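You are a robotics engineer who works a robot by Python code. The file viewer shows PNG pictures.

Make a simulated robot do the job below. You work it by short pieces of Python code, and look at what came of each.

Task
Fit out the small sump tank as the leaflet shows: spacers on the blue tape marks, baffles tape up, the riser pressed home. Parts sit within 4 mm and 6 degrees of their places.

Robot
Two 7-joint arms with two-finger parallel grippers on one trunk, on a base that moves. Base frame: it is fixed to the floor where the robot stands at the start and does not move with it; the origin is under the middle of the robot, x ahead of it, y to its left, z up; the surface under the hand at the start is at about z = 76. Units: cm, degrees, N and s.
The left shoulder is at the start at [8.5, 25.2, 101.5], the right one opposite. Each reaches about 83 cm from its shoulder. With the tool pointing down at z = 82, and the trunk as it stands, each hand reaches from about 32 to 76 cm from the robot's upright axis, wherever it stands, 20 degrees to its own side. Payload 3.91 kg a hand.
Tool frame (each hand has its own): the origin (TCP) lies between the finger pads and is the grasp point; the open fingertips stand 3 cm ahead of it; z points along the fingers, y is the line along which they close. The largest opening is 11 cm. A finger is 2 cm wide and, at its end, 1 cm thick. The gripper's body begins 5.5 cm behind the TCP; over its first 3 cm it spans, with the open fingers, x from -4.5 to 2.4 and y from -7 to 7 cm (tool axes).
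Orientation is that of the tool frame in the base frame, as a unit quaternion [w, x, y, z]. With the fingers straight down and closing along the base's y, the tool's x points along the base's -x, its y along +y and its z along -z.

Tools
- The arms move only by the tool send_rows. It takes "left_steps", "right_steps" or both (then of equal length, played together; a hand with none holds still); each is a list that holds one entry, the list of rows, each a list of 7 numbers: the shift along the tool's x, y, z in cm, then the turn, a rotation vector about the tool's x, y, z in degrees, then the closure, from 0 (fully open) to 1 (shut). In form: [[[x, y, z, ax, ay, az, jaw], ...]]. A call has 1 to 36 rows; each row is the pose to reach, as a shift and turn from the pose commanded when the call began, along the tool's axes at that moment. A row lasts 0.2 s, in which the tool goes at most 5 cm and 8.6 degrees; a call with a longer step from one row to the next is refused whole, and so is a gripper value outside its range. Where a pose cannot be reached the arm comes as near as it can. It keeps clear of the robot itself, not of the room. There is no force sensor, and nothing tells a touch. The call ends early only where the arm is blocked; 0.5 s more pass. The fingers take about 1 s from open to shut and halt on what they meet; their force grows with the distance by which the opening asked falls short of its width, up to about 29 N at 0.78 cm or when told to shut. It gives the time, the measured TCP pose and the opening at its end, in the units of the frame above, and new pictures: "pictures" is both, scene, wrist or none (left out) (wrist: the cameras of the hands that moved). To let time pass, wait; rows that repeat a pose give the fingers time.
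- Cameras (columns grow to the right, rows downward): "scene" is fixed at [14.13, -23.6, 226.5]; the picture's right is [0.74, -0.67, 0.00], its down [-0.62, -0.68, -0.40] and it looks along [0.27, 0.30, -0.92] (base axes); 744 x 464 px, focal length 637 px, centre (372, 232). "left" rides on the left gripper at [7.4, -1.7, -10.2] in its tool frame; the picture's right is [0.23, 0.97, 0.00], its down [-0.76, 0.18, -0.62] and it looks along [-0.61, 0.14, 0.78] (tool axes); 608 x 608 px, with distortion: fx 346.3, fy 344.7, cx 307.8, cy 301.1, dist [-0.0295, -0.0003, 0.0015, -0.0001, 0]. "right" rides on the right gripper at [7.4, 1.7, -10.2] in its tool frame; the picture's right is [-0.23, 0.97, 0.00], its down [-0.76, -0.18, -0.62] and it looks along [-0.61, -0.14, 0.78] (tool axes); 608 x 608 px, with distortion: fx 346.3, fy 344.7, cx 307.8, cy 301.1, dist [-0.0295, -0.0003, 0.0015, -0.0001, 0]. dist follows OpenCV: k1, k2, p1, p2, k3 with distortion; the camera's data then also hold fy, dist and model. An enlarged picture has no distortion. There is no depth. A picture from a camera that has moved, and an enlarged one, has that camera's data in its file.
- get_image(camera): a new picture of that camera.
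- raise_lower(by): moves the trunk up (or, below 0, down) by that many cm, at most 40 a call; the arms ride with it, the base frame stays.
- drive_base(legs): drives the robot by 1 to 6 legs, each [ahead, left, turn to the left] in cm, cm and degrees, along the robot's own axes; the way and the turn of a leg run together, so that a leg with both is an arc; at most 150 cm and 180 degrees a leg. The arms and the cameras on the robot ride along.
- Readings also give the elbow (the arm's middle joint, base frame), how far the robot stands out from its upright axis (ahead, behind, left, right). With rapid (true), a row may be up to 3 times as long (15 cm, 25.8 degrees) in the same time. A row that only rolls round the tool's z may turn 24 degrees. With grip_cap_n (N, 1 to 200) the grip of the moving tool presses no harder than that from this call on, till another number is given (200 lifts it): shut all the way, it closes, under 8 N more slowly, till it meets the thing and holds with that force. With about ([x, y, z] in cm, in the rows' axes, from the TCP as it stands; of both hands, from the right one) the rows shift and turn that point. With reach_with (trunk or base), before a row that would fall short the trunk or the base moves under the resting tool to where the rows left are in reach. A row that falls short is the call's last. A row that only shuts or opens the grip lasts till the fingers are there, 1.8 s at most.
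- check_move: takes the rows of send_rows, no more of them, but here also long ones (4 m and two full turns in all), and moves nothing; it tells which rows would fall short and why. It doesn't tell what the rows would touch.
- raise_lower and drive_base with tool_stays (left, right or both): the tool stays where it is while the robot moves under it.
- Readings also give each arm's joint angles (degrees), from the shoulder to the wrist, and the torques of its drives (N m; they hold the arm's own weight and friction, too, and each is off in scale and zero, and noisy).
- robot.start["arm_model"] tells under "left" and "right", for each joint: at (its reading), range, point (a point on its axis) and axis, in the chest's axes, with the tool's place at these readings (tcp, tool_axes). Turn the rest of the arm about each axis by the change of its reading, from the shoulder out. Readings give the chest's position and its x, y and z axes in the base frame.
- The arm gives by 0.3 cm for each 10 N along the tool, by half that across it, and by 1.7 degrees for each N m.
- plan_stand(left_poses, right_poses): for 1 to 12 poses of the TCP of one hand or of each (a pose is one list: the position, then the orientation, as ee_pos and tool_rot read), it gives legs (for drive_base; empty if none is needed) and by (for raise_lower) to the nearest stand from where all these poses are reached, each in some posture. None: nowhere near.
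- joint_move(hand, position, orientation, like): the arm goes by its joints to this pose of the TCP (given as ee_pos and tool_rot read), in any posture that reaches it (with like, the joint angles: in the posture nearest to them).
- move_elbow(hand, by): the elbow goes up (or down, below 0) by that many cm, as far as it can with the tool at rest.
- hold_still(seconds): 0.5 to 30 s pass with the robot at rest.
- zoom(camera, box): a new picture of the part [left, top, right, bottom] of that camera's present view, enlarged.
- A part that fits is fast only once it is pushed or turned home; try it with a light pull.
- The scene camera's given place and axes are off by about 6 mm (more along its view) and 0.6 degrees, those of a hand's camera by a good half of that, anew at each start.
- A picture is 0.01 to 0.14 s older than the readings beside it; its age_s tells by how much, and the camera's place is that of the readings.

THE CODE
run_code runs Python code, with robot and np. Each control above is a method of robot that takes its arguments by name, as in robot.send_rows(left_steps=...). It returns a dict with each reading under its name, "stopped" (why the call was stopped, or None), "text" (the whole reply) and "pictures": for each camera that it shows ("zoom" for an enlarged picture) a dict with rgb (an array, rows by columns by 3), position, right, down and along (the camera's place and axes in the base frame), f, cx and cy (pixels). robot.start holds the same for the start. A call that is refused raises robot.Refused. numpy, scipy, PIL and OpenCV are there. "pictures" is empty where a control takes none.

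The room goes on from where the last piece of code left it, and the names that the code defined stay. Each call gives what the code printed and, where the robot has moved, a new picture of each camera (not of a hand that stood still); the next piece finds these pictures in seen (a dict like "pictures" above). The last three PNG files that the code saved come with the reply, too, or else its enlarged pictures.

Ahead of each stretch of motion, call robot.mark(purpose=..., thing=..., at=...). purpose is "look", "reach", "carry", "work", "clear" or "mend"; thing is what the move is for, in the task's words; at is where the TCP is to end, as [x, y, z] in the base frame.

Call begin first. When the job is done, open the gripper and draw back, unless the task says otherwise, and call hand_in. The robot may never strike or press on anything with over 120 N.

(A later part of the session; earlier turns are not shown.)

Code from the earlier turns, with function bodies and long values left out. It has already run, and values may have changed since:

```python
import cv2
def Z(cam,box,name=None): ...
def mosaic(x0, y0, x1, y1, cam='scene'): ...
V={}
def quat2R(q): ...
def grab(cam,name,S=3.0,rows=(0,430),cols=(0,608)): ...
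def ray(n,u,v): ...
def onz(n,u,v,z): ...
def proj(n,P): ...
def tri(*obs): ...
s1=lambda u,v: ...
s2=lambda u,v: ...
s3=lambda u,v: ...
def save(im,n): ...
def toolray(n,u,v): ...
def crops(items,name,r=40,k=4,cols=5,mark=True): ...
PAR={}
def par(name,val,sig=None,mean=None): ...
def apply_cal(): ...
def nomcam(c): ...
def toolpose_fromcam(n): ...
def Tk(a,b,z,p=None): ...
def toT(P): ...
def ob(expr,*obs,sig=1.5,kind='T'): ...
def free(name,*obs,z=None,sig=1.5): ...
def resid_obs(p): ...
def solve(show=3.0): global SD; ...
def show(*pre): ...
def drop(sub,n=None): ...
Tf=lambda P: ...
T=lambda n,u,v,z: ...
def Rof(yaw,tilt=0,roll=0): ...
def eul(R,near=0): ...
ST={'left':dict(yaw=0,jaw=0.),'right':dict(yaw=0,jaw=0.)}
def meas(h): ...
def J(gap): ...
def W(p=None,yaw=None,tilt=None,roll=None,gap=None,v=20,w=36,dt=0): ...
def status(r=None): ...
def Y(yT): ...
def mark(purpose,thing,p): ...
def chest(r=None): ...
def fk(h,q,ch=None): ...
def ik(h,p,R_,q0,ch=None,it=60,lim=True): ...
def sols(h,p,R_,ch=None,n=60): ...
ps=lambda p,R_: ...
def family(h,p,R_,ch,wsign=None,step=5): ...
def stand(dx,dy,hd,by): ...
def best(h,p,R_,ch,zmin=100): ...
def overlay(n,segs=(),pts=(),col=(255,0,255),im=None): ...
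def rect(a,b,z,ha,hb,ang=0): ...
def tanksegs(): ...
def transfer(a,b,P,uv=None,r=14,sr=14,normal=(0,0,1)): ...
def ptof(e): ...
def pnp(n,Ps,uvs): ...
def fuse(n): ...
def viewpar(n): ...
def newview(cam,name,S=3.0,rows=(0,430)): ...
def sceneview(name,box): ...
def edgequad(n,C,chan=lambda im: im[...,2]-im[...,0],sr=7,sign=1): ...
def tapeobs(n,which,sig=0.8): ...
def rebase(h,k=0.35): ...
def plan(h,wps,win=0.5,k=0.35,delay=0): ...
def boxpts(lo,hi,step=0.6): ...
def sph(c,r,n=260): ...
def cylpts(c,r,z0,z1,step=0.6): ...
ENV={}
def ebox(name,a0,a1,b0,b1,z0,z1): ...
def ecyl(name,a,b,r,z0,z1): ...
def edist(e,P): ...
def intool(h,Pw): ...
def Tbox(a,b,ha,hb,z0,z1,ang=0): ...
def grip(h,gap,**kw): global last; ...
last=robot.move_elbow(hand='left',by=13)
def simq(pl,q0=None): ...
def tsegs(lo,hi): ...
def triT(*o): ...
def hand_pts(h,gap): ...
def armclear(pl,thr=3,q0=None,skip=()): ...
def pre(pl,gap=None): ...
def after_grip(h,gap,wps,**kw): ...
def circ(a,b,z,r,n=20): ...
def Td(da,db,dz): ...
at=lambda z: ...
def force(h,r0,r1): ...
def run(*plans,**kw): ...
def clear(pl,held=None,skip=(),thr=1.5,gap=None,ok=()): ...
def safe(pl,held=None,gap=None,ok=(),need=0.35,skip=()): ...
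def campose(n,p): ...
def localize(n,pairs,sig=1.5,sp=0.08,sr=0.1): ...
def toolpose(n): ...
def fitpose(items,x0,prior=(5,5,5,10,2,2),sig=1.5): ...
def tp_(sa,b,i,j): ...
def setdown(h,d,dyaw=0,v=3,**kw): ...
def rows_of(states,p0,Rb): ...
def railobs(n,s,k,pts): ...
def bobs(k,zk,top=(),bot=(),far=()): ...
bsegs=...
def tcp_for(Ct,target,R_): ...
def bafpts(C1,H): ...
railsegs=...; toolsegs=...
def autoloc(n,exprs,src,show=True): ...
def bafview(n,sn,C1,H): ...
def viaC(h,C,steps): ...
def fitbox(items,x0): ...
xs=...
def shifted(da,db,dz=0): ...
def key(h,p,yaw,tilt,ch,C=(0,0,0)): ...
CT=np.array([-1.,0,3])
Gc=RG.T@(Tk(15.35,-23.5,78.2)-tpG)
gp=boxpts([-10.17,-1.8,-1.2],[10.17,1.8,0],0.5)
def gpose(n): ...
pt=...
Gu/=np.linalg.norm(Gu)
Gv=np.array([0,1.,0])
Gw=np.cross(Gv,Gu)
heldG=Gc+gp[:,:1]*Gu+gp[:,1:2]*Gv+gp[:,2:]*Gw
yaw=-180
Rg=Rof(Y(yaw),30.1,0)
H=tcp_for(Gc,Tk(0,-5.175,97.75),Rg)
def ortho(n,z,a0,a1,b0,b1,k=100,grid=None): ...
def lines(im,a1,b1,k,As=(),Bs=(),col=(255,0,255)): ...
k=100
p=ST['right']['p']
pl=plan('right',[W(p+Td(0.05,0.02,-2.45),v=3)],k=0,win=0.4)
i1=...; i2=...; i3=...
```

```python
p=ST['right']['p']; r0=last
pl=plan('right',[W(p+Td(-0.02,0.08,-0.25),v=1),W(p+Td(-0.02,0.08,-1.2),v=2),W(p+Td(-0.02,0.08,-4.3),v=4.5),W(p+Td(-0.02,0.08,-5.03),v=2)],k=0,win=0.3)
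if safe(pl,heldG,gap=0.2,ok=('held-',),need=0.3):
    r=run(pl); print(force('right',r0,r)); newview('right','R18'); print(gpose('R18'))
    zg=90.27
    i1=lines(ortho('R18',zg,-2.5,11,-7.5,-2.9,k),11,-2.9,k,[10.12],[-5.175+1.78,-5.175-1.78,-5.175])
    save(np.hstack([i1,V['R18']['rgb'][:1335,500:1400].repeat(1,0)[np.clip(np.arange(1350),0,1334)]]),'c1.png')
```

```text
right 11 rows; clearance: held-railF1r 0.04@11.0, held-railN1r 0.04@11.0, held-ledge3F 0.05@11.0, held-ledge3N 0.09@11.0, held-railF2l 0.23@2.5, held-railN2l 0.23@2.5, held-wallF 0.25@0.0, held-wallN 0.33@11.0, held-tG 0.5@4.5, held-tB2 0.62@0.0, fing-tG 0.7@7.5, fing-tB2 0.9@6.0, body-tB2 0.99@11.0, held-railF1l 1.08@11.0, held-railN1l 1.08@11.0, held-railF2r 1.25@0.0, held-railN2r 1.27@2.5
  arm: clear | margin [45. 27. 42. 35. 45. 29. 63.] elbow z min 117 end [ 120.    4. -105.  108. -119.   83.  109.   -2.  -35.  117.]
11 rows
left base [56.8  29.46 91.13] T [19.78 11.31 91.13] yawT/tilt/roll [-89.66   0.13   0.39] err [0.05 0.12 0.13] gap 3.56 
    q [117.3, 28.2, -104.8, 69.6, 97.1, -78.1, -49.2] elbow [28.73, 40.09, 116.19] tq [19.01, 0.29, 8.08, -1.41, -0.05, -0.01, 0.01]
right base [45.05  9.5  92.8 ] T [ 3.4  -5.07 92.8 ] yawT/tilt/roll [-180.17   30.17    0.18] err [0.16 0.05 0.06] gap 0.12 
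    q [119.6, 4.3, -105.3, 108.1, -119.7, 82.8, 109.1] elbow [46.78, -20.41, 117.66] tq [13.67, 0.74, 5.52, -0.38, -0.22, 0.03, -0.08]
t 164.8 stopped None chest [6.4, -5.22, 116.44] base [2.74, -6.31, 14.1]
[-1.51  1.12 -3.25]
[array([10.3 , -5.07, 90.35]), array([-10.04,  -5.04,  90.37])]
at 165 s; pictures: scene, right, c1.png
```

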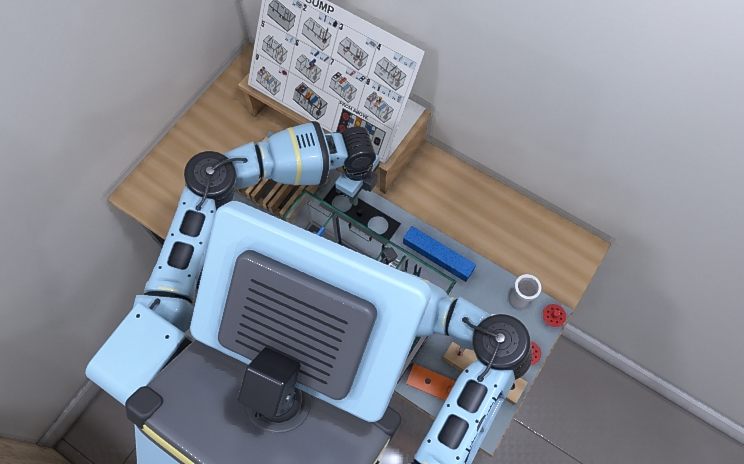

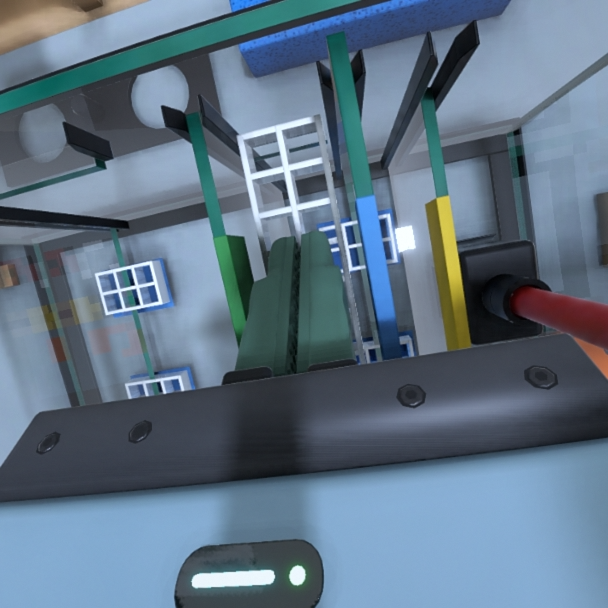

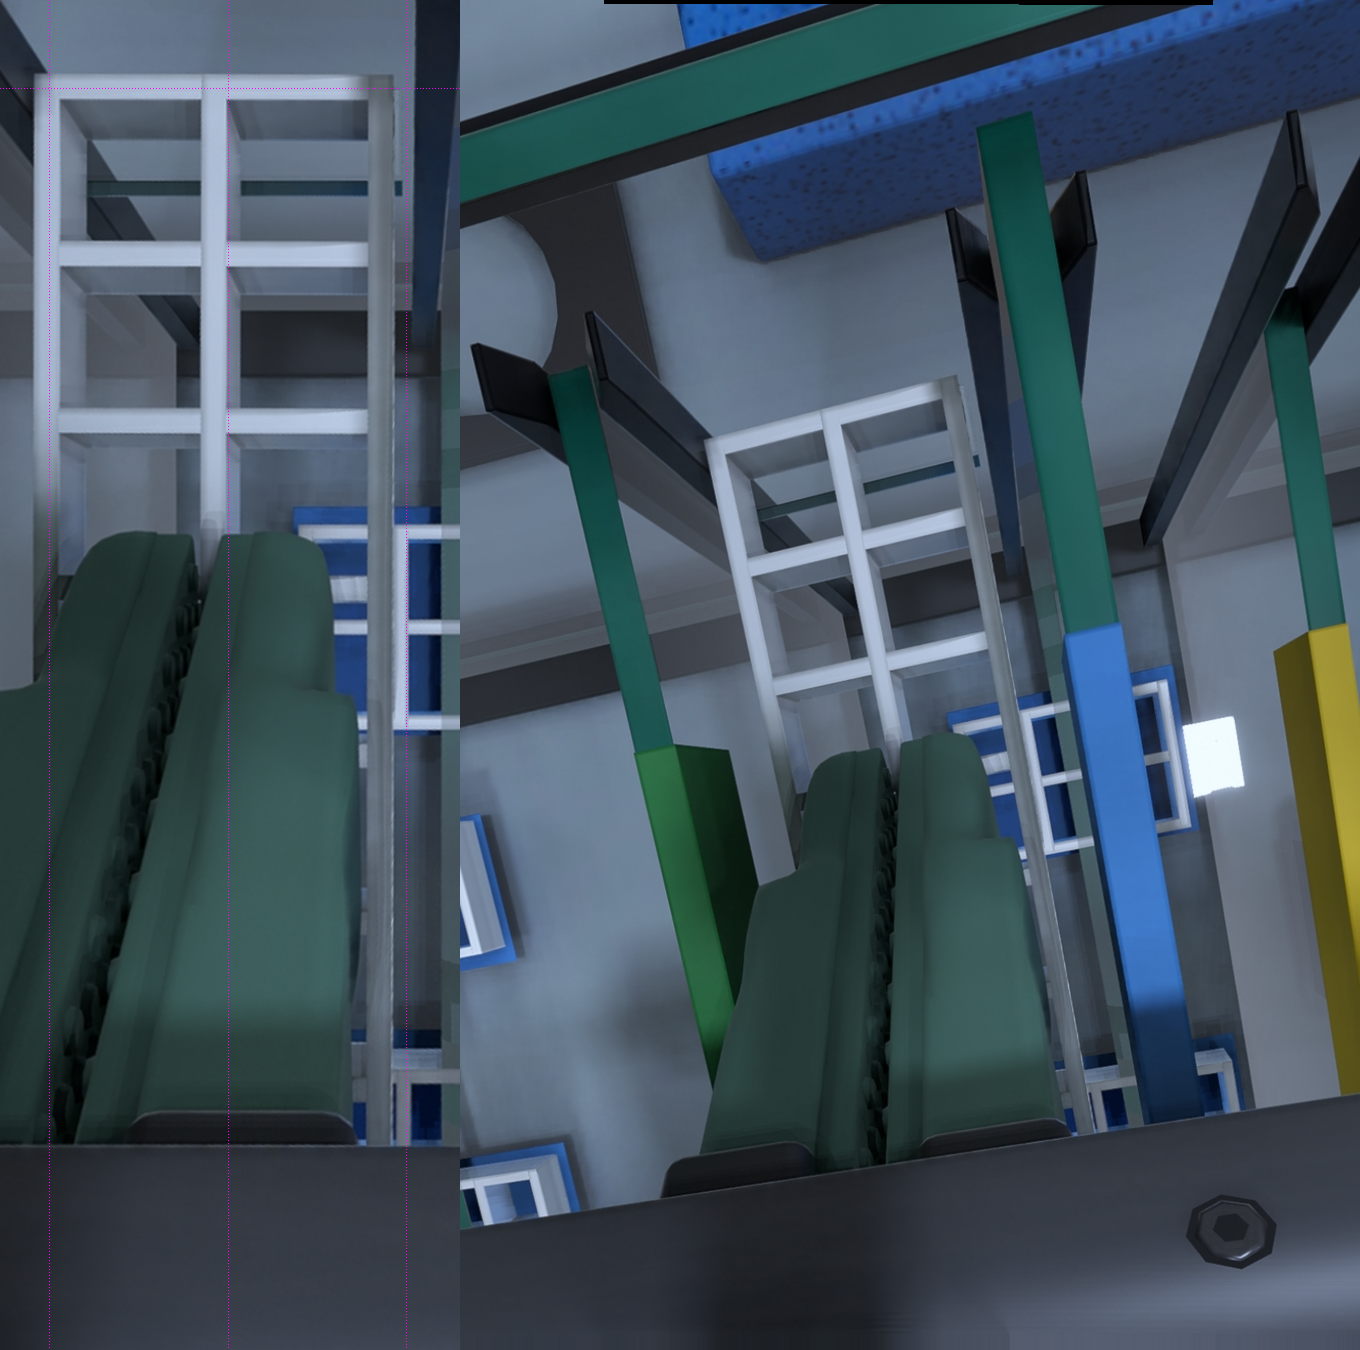

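```python
mark('clear','white grate',ST['right']['p']); grip('right',0.68)
newview('right','R19')
save(np.hstack([V['R18']['rgb'][300:900,650:1150],V['R19']['rgb'][300:900,650:1150]]),'c2.png')
def boxsegs(x,z0=None):
    z0=PAR['zm'] if z0 is None else z0
    A=rect(x[0],x[1],z0,x[3]/2,x[4]/2,x[2]); B=rect(x[0],x[1],PAR['zm']+x[5],x[3]/2,x[4]/2,x[2]); return A+B+[(a[0],b[0]) for a,b in zip(A,B)]
im=cv2.addWeighted(V['R16']['rgb'],.5,overlay('R16',boxsegs(xs)),.5,0)[:420,750:1560]
im2=cv2.addWeighted(V['L37']['rgb'],.5,overlay('L37',boxsegs(xs)),.5,0)[930:1130,760:1000]
save(cv2.resize(im,None,fx=2,fy=2,interpolation=cv2.INTER_CUBIC),'c1.png'); save(cv2.resize(im2,None,fx=4,fy=4,interpolation=cv2.INTER_CUBIC),'c3.png')
```

```text
right gap 0.64 stopped None
at 166 s; pictures: scene, right, c2.png, c1.png, c3.png
```

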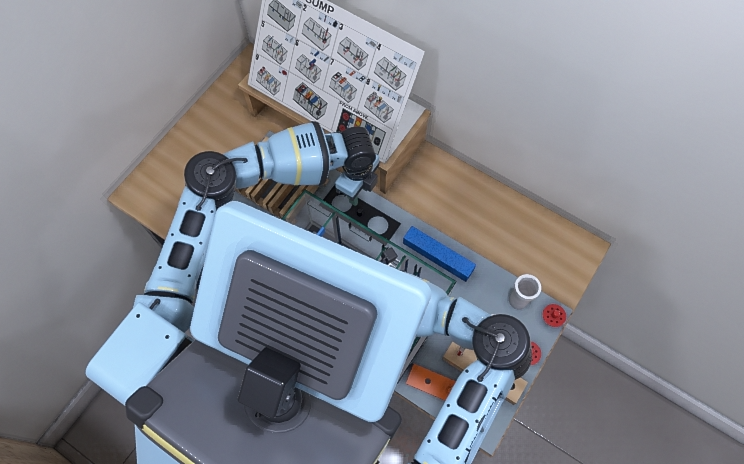

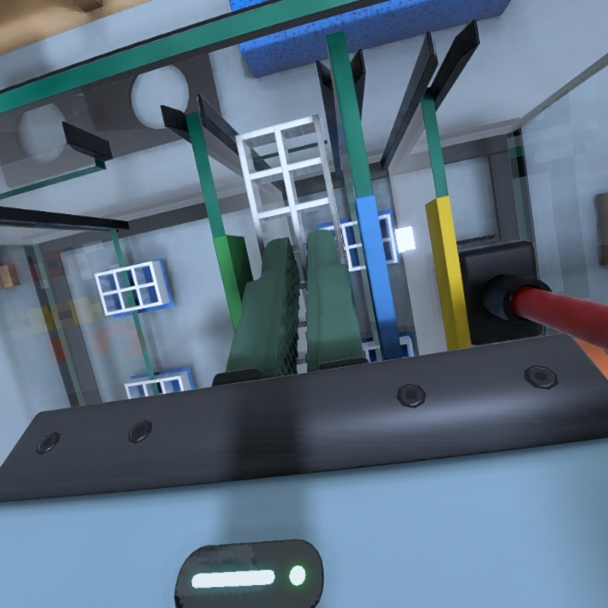

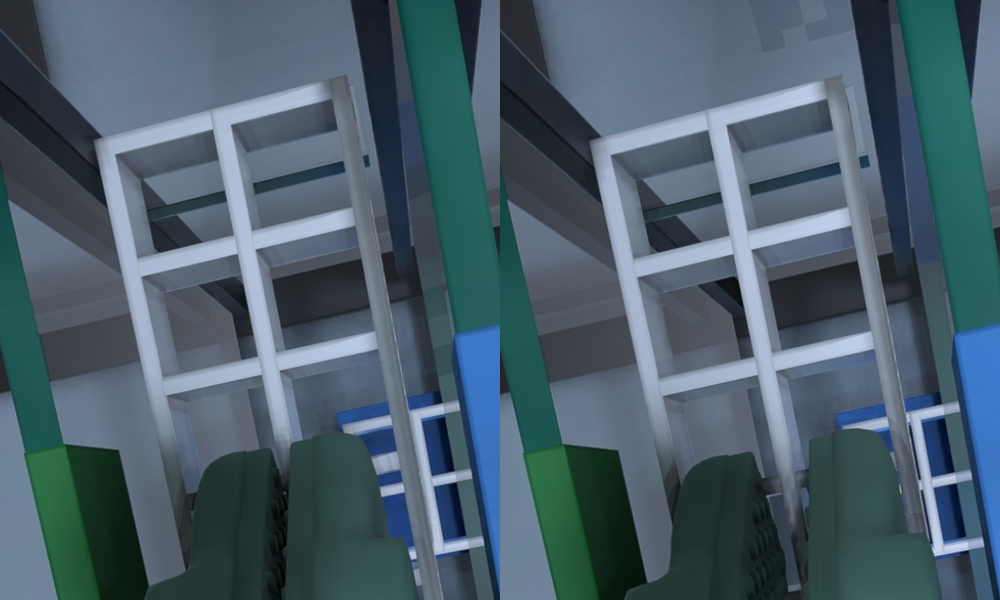

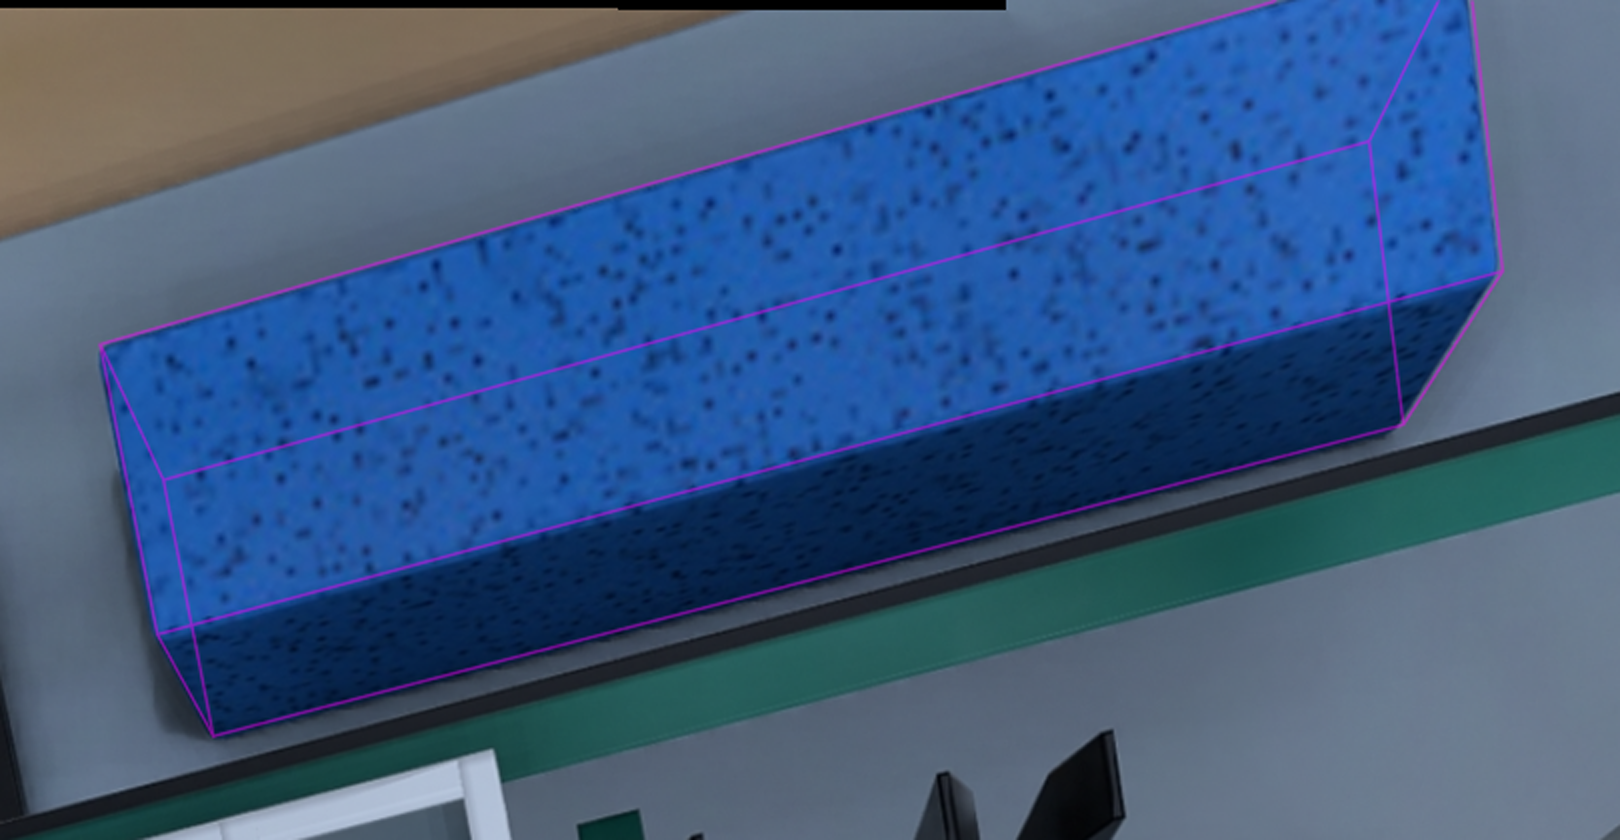

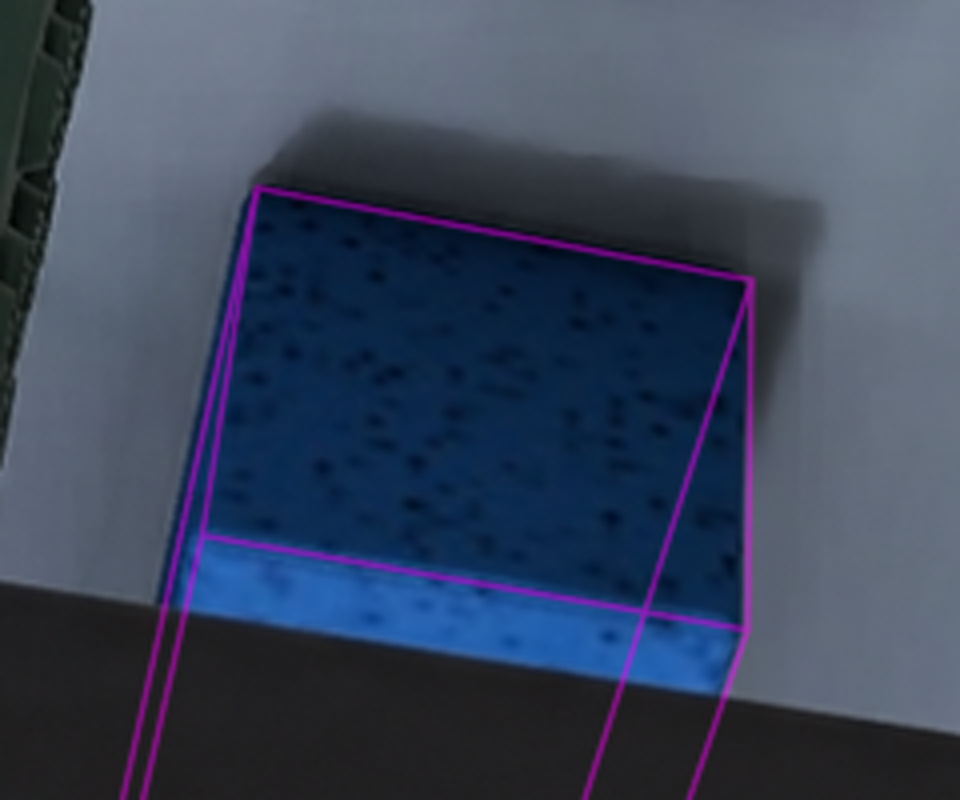

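```python
ebox('tGr',-10.2,10.3,-6.85,-3.25,89.06,90.27)
Rg=Rof(Y(-90.3),8,0); G=tcp_for([0,0,3],Tk(20.9,-11.6,80.0),Rg); print(toT(G),toT(G+Rg@CT))
pt=toT(ST['right']['p'])
pl=plan('right',[W(Tk(pt[0],pt[1]-0.05,96),v=8),W(Tk(pt[0]+0.5,pt[1]-0.1,102.5),v=14),W(Tk(19.5,-11.3,103),Y(-97),12,0,gap=6.2,v=20,w=38),W(G+[0,0,12],Y(-90.3),8,0,v=18),W(G,v=13)],k=0,win=0.6)
if safe(pl,ok=('fing-tGr',)):
    mark('reach','blue sponge',G); r=run(pl)
    newview('right','R20')
    tp,R_=toolpose('R20'); print('tip',toT(tp+R_@[0,0,3]))
    S=boxsegs(xs)+toolsegs('R20',tsegs([-1,3.1,1.2],[1,4.1,3])+tsegs([-1,-4.1,1.2],[1,-3.1,3]))
    save(cv2.addWeighted(V['R20']['rgb'],.5,overlay('R20',S),.5,0)[:1250,400:1500],'c1.png')
```

```text
[ 20.9  -12.02  82.97] [ 20.89 -12.59  79.86]
right 26 rows; clearance: fing-tGr -0.58@0.0, fing-tG 0.46@0.0, fing-tB2 0.62@3.5, body-tB2 0.99@0.0, fing-sponge 1.09@25.0
  arm: {('fore', 'wallF'): (2.5, 25), ('fore', 'wallR'): (2.5, 25)} | margin [42. 24. 42. 35. 45. 29. 63.] elbow z min 109 end [104.   1. -97.  42. -86.  72. -49.  -3. -33. 109.]
26 rows
left base [56.81 29.46 91.11] T [19.79 11.31 91.11] yawT/tilt/roll [-89.66   0.13   0.39] err [0.06 0.12 0.11] gap 3.56 
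    q [117.4, 28.2, -104.8, 69.6, 97.1, -78.2, -49.2] elbow [28.43, 39.77, 116.23] tq [19.03, -0.09, 8.44, -1.17, -0.02, 0.03, -0.03]
right base [63.71  6.99 83.  ] T [ 20.84 -12.18  83.  ] yawT/tilt/roll [-90.52   8.1    0.07] err [-0.02 -0.17  0.03] gap 6.2 
    q [103.0, 1.3, -94.8, 43.0, -88.2, 72.5, -48.7] elbow [45.74, -18.94, 108.51] tq [20.72, -0.16, 4.26, 0.05, 0.03, -0.13, -0.02]
t 171.1 stopped None chest [6.43, -5.22, 116.4] base [2.74, -6.31, 14.1]
tip [ 20.87 -11.68  80.  ]
at 171 s; pictures: scene, right, c1.png
```

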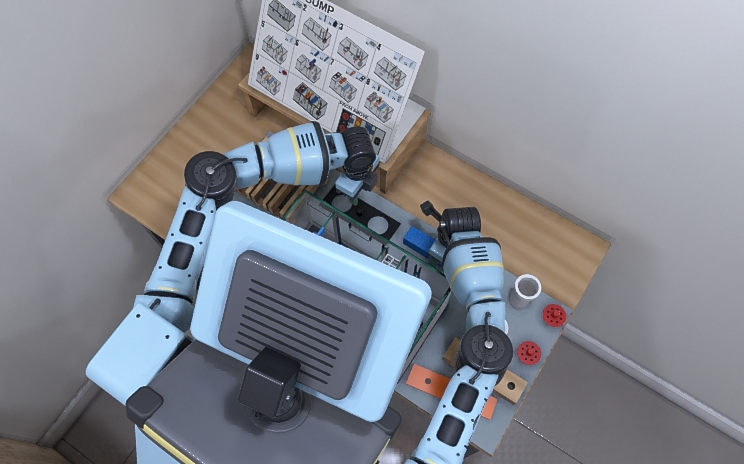

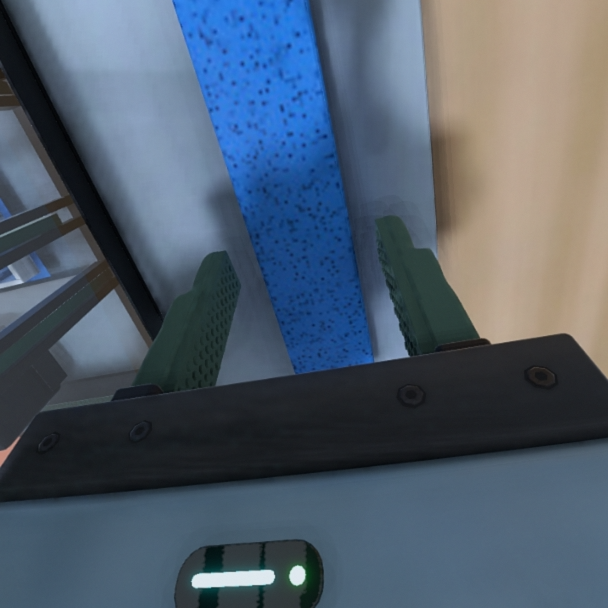

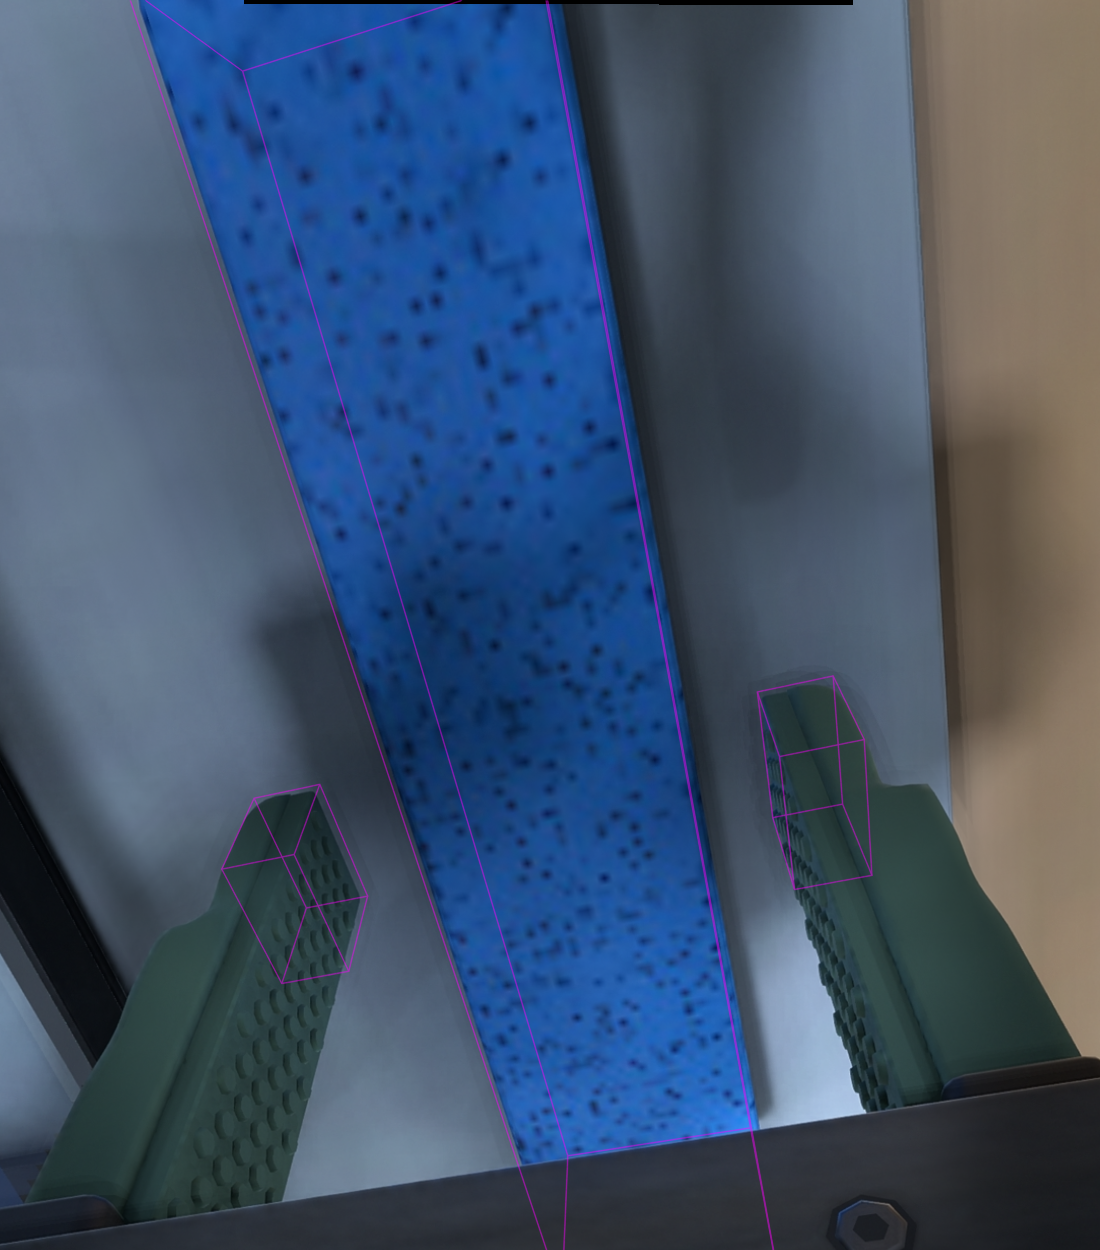

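```python
g=grip('right',0,grip_cap_n=14)
newview('right','R21'); tp,R_=toolpose('R21')
Sc=R_.T@(Tk(20.92,-11.6,80.8)-tp); Sc[1]=0; Su=R_.T@Td(0,1,0); Su[1]=0; Su/=np.linalg.norm(Su); Sv=np.array([0,1.,0]); Sw=np.cross(Sv,Su); print(Sc,Su,Sw)
sp_=boxpts([-9.25,-1.97,-3.85],[9.25,1.97,0],0.5); heldS=Sc+sp_[:,:1]*Su+sp_[:,1:2]*Sv+sp_[:,2:]*Sw
ENV.pop('sponge',None)
tl=eul(R_,Y(-90))[1]; print('tilt',tl)
Rg=Rof(Y(-180),tl,0); H=tcp_for(Sc,Tk(0,-5.175,96.3),Rg); print(toT(H),toT(H+Rg@CT))
pt=toT(ST['right']['p'])
pl=plan('right',[W(Tk(pt[0],pt[1],102),v=16),W(Tk(pt[0]-2.5,pt[1]+0.7,106),Y(-100),v=16),W(H+[0,0,6.7],Y(-180),tl,0,v=18,w=38),W(H+[0,0,1],v=9),W(H,v=4)],k=0,win=0.6)
ok_=safe(pl,heldS,gap=3.9,ok=('fing-tB2',))
if ok_ and 3.4<g<4.2:
    mark('carry','blue sponge',H); r=run(pl)
    newview('right','R22'); sceneview('S19',(355,205,425,275))
    def ssegs(n):
        tp,R_=toolpose(n); P=lambda u,v,w=0: tp+R_@(Sc+u*Su+v*Sv+w*Sw)
        return [(P(-9.25,v),P(9.25,v)) for v in (-1.96,1.96)]+[(P(u,-1.96),P(u,1.96)) for u in (-9.25,9.25)]
    tp,R_=toolpose('R22'); print([toT(tp+R_@(Sc+s*9.25*Su)) for s in (1,-1)],'corner',toT(tp+R_@CT))
    S=ssegs('R22')+tanksegs()+railsegs()+bsegs(-10.405,-7.74,-7.83,79.16,95.14)+bsegs(-10.405,-2.52,-2.52,78,92.9)
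    save(cv2.addWeighted(V['R22']['rgb'],.5,overlay('R22',S),.5,0)[:1200,400:1500],'c1.png')
    save(cv2.resize(cv2.addWeighted(V['S19']['rgb'],.5,overlay('S19',S),.5,0),None,fx=2.5,fy=2.5,interpolation=cv2.INTER_CUBIC),'c2.png')
```

```text
right gap 3.91 stopped None
[0.03 0.   2.21] [0.99 0.   0.14] [ 0.14  0.   -0.99]
tilt 8.111352543372114
[-0.34 -5.17 98.48] [-0.91 -5.17 95.37]
right 26 rows; clearance: held-table 0.12@0.0, fing-tB2 0.22@26.0, held-tB2 0.43@23.0, held-tG 0.43@24.5, held-railF1r 0.57@23.5, held-railF2l 0.57@23.5, held-railN1r 0.57@26.0, held-railN2l 0.57@26.0, held-railF1l 1.16@26.0, held-railF2r 1.16@26.0, held-railN1l 1.16@26.0, held-railN2r 1.16@26.0, held-wallN 1.22@26.0, held-wallF 1.22@22.0
  arm: {('fore', 'wallF'): (2.9, 0), ('fore', 'wallR'): (2.9, 0)} | margin [39. 24. 48. 40. 76. 26. 75.] elbow z min 109 end [127.   6. -99. 104. -88.  81.  97.  -3. -36. 122.]
  NOT RUN: every row is in reach
at 173 s; pictures: scene, right, 1003_zoom.png, 1004_zoom.png, 1005_zoom.png
```

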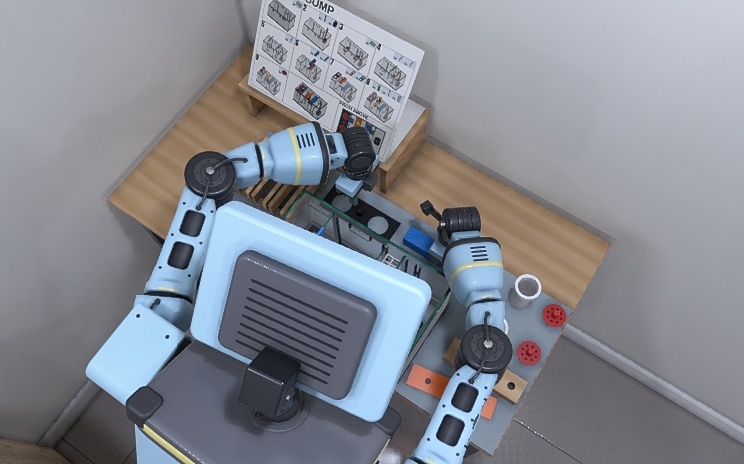

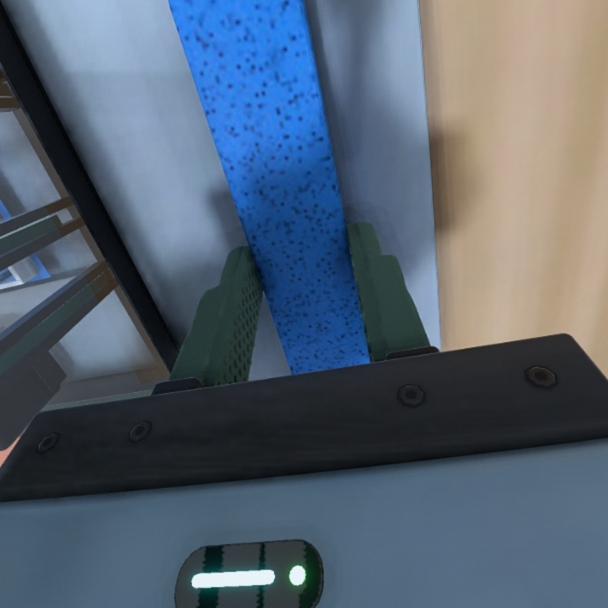

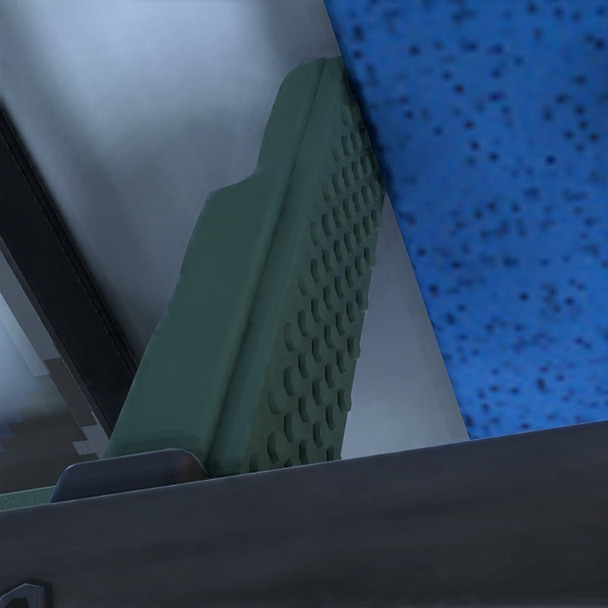

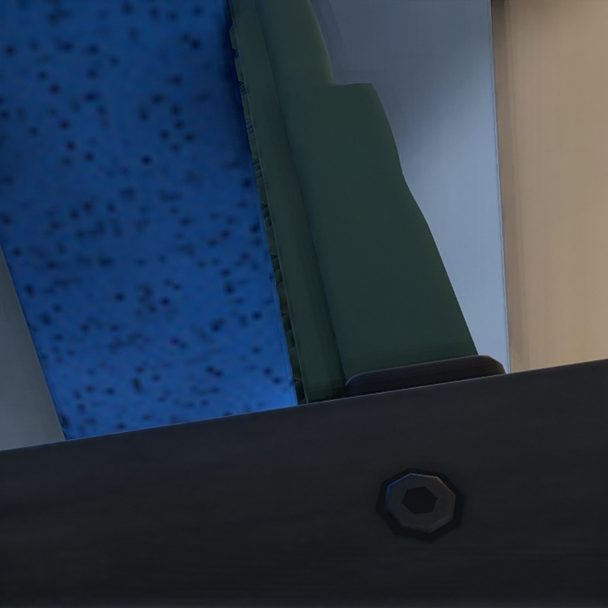

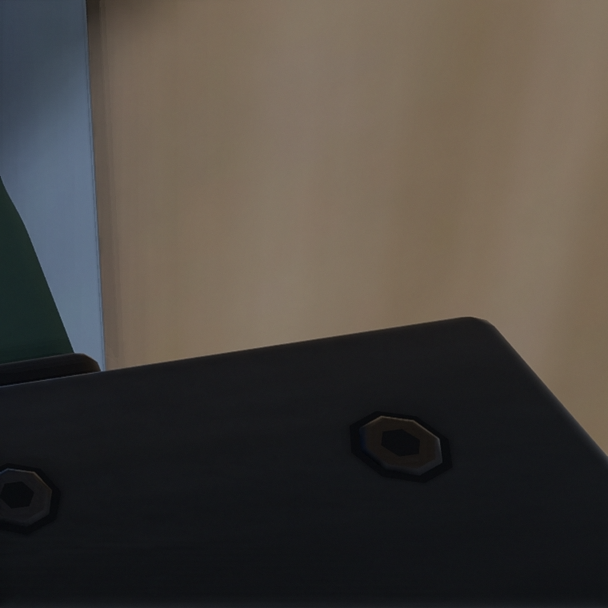

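```python
if safe(pl,heldS,gap=3.9,ok=('fing-tB2','held-table')):
    mark('carry','blue sponge',H); r=run(pl)
    newview('right','R22'); sceneview('S19',(355,205,425,275))
    def ssegs(n):
        tp,R_=toolpose(n); P=lambda u,v,w=0: tp+R_@(Sc+u*Su+v*Sv+w*Sw)
        return [(P(-9.25,v),P(9.25,v)) for v in (-1.96,1.96)]+[(P(u,-1.96),P(u,1.96)) for u in (-9.25,9.25)]
    tp,R_=toolpose('R22'); print([toT(tp+R_@(Sc+s*9.25*Su)) for s in (1,-1)],'corner',toT(tp+R_@CT))
    S=ssegs('R22')+tanksegs()+railsegs()+bsegs(-10.405,-7.74,-7.83,79.16,95.14)+bsegs(-10.405,-2.52,-2.52,78,92.9)
    save(cv2.addWeighted(V['R22']['rgb'],.5,overlay('R22',S),.5,0)[:1200,400:1500],'c1.png')
    save(cv2.resize(cv2.addWeighted(V['S19']['rgb'],.5,overlay('S19',S),.5,0),None,fx=2.5,fy=2.5,interpolation=cv2.INTER_CUBIC),'c2.png')
```

```text
right 26 rows; clearance: held-table 0.12@0.0, fing-tB2 0.22@26.0, held-tB2 0.43@23.0, held-tG 0.43@24.5, held-railF1r 0.57@23.5, held-railF2l 0.57@23.5, held-railN1r 0.57@26.0, held-railN2l 0.57@26.0, held-railF1l 1.16@26.0, held-railF2r 1.16@26.0, held-railN1l 1.16@26.0, held-railN2r 1.16@26.0, held-wallN 1.22@26.0, held-wallF 1.22@22.0
  arm: {('fore', 'wallF'): (2.9, 0), ('fore', 'wallR'): (2.9, 0)} | margin [39. 24. 48. 40. 76. 26. 75.] elbow z min 109 end [127.   6. -99. 104. -88.  81.  97.  -3. -36. 122.]
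26 rows
left base [56.81 29.47 91.11] T [19.79 11.31 91.11] yawT/tilt/roll [-89.66   0.13   0.39] err [0.06 0.13 0.11] gap 3.56 
    q [118.6, 28.2, -106.2, 69.9, 98.2, -77.6, -49.1] elbow [28.26, 39.93, 116.14] tq [18.85, -0.32, 8.17, -1.13, -0.03, -0.01, -0.01]
right base [41.5   8.48 98.54] T [-0.29 -5.17 98.54] yawT/tilt/roll [-179.88    8.08   -0.11] err [0.05 0.02 0.06] gap 3.9 
    q [129.3, 5.9, -100.4, 103.6, -86.4, 79.2, 96.4] elbow [46.13, -21.78, 123.32] tq [15.07, 3.04, 6.1, -1.23, -0.12, 0.06, -0.08]
t 178.1 stopped None chest [6.59, -5.16, 116.16] base [2.74, -6.31, 14.1]
6.00015688735488 355.0004445025493 204.98403974375736
[array([ 9.32, -5.14, 96.35]), array([-9.18, -5.19, 96.34])] corner [-0.85 -5.17 95.42]
at 178 s; pictures: scene, right, c1.png, c2.png
```

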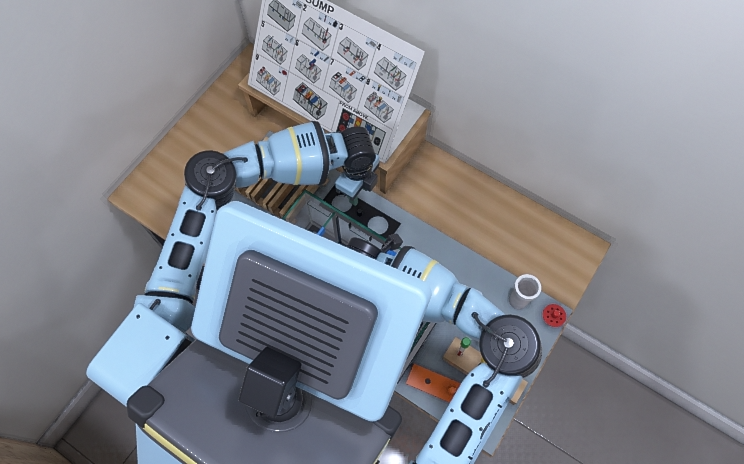

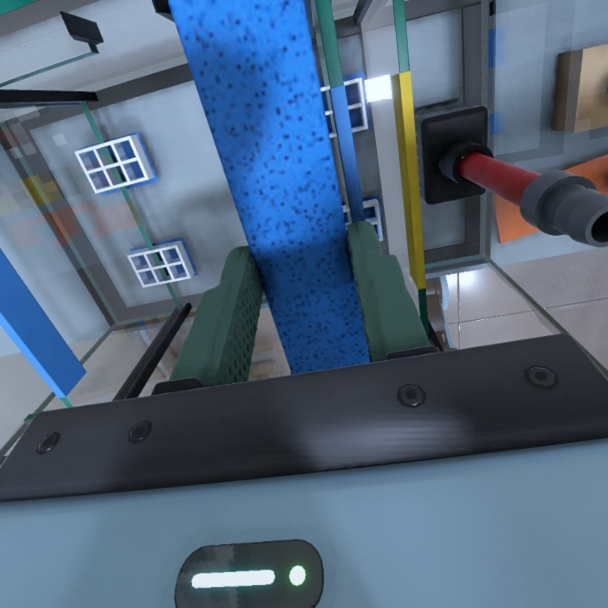

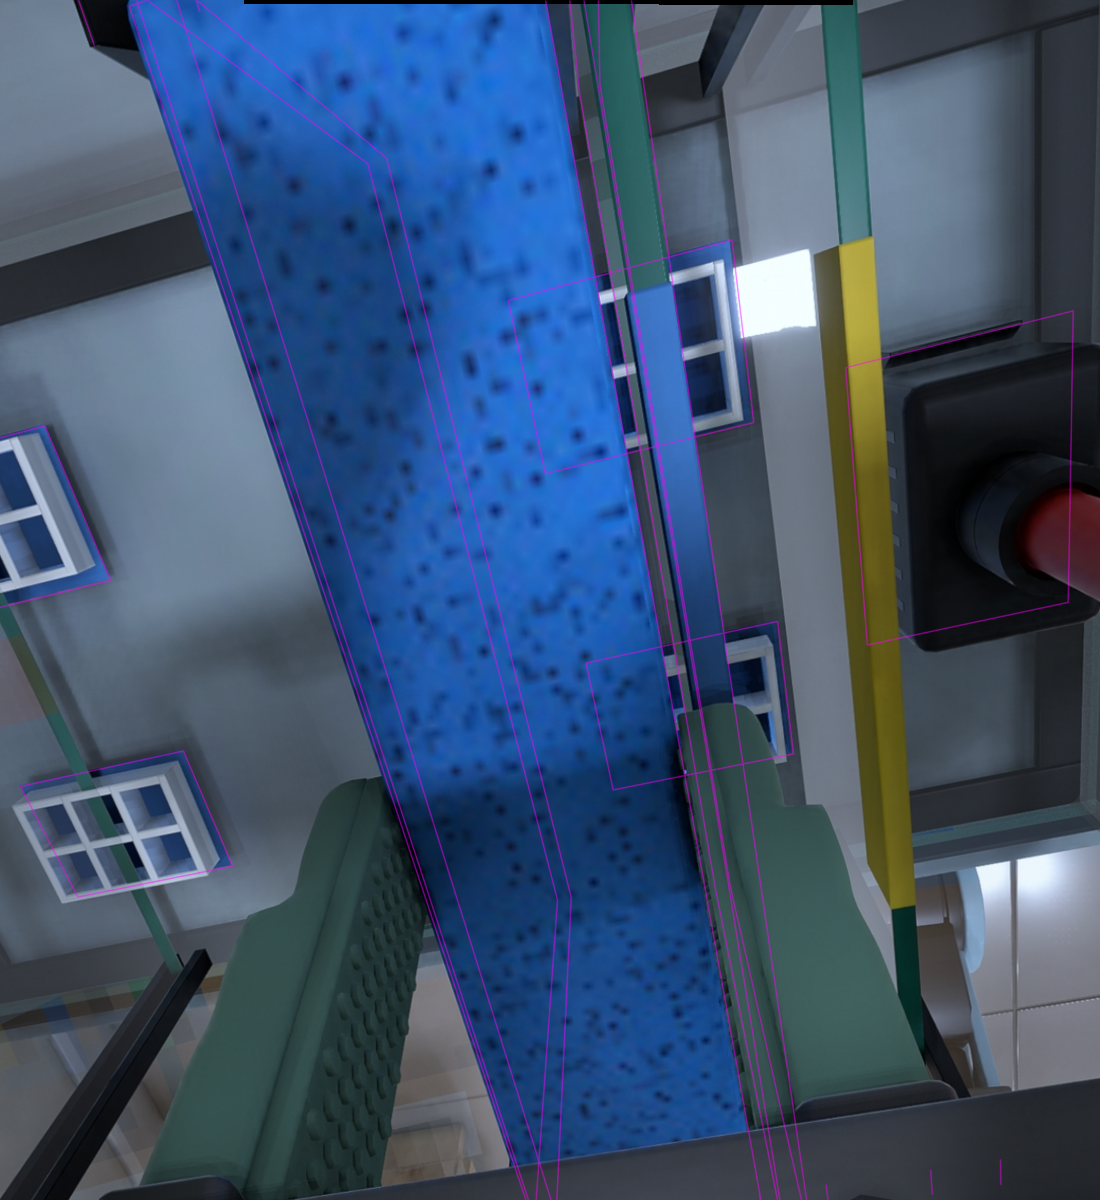

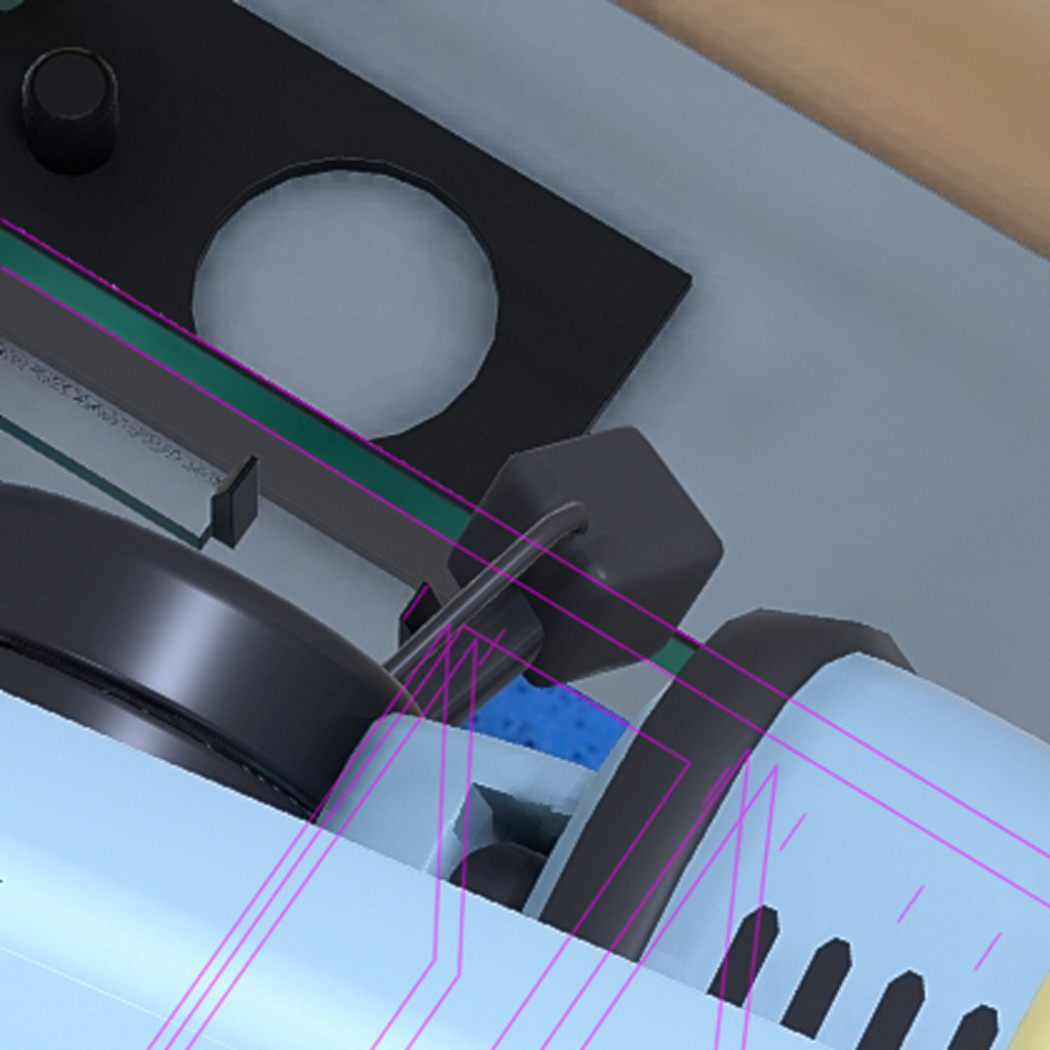

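```python
mark('clear','blue sponge',ST['right']['p']); grip('right',4.8)
newview('right','R23'); sceneview('S20',(355,205,425,275))
S=rect(0,-5.175,94.1,9.25,1.97)+tanksegs()+bsegs(-10.405,-7.74,-7.83,79.16,95.14)
save(cv2.addWeighted(V['R23']['rgb'],.5,overlay('R23',S),.5,0)[:1200,400:1500],'c1.png')
save(cv2.resize(cv2.addWeighted(V['S20']['rgb'],.5,overlay('S20',S),.5,0),None,fx=2,fy=2,interpolation=cv2.INTER_CUBIC),'c2.png')
```

```text
right gap 4.8 stopped None
6.00015688735488 355.0004445025493 204.98403974375736
at 179 s; pictures: scene, right, c1.png, c2.png
```

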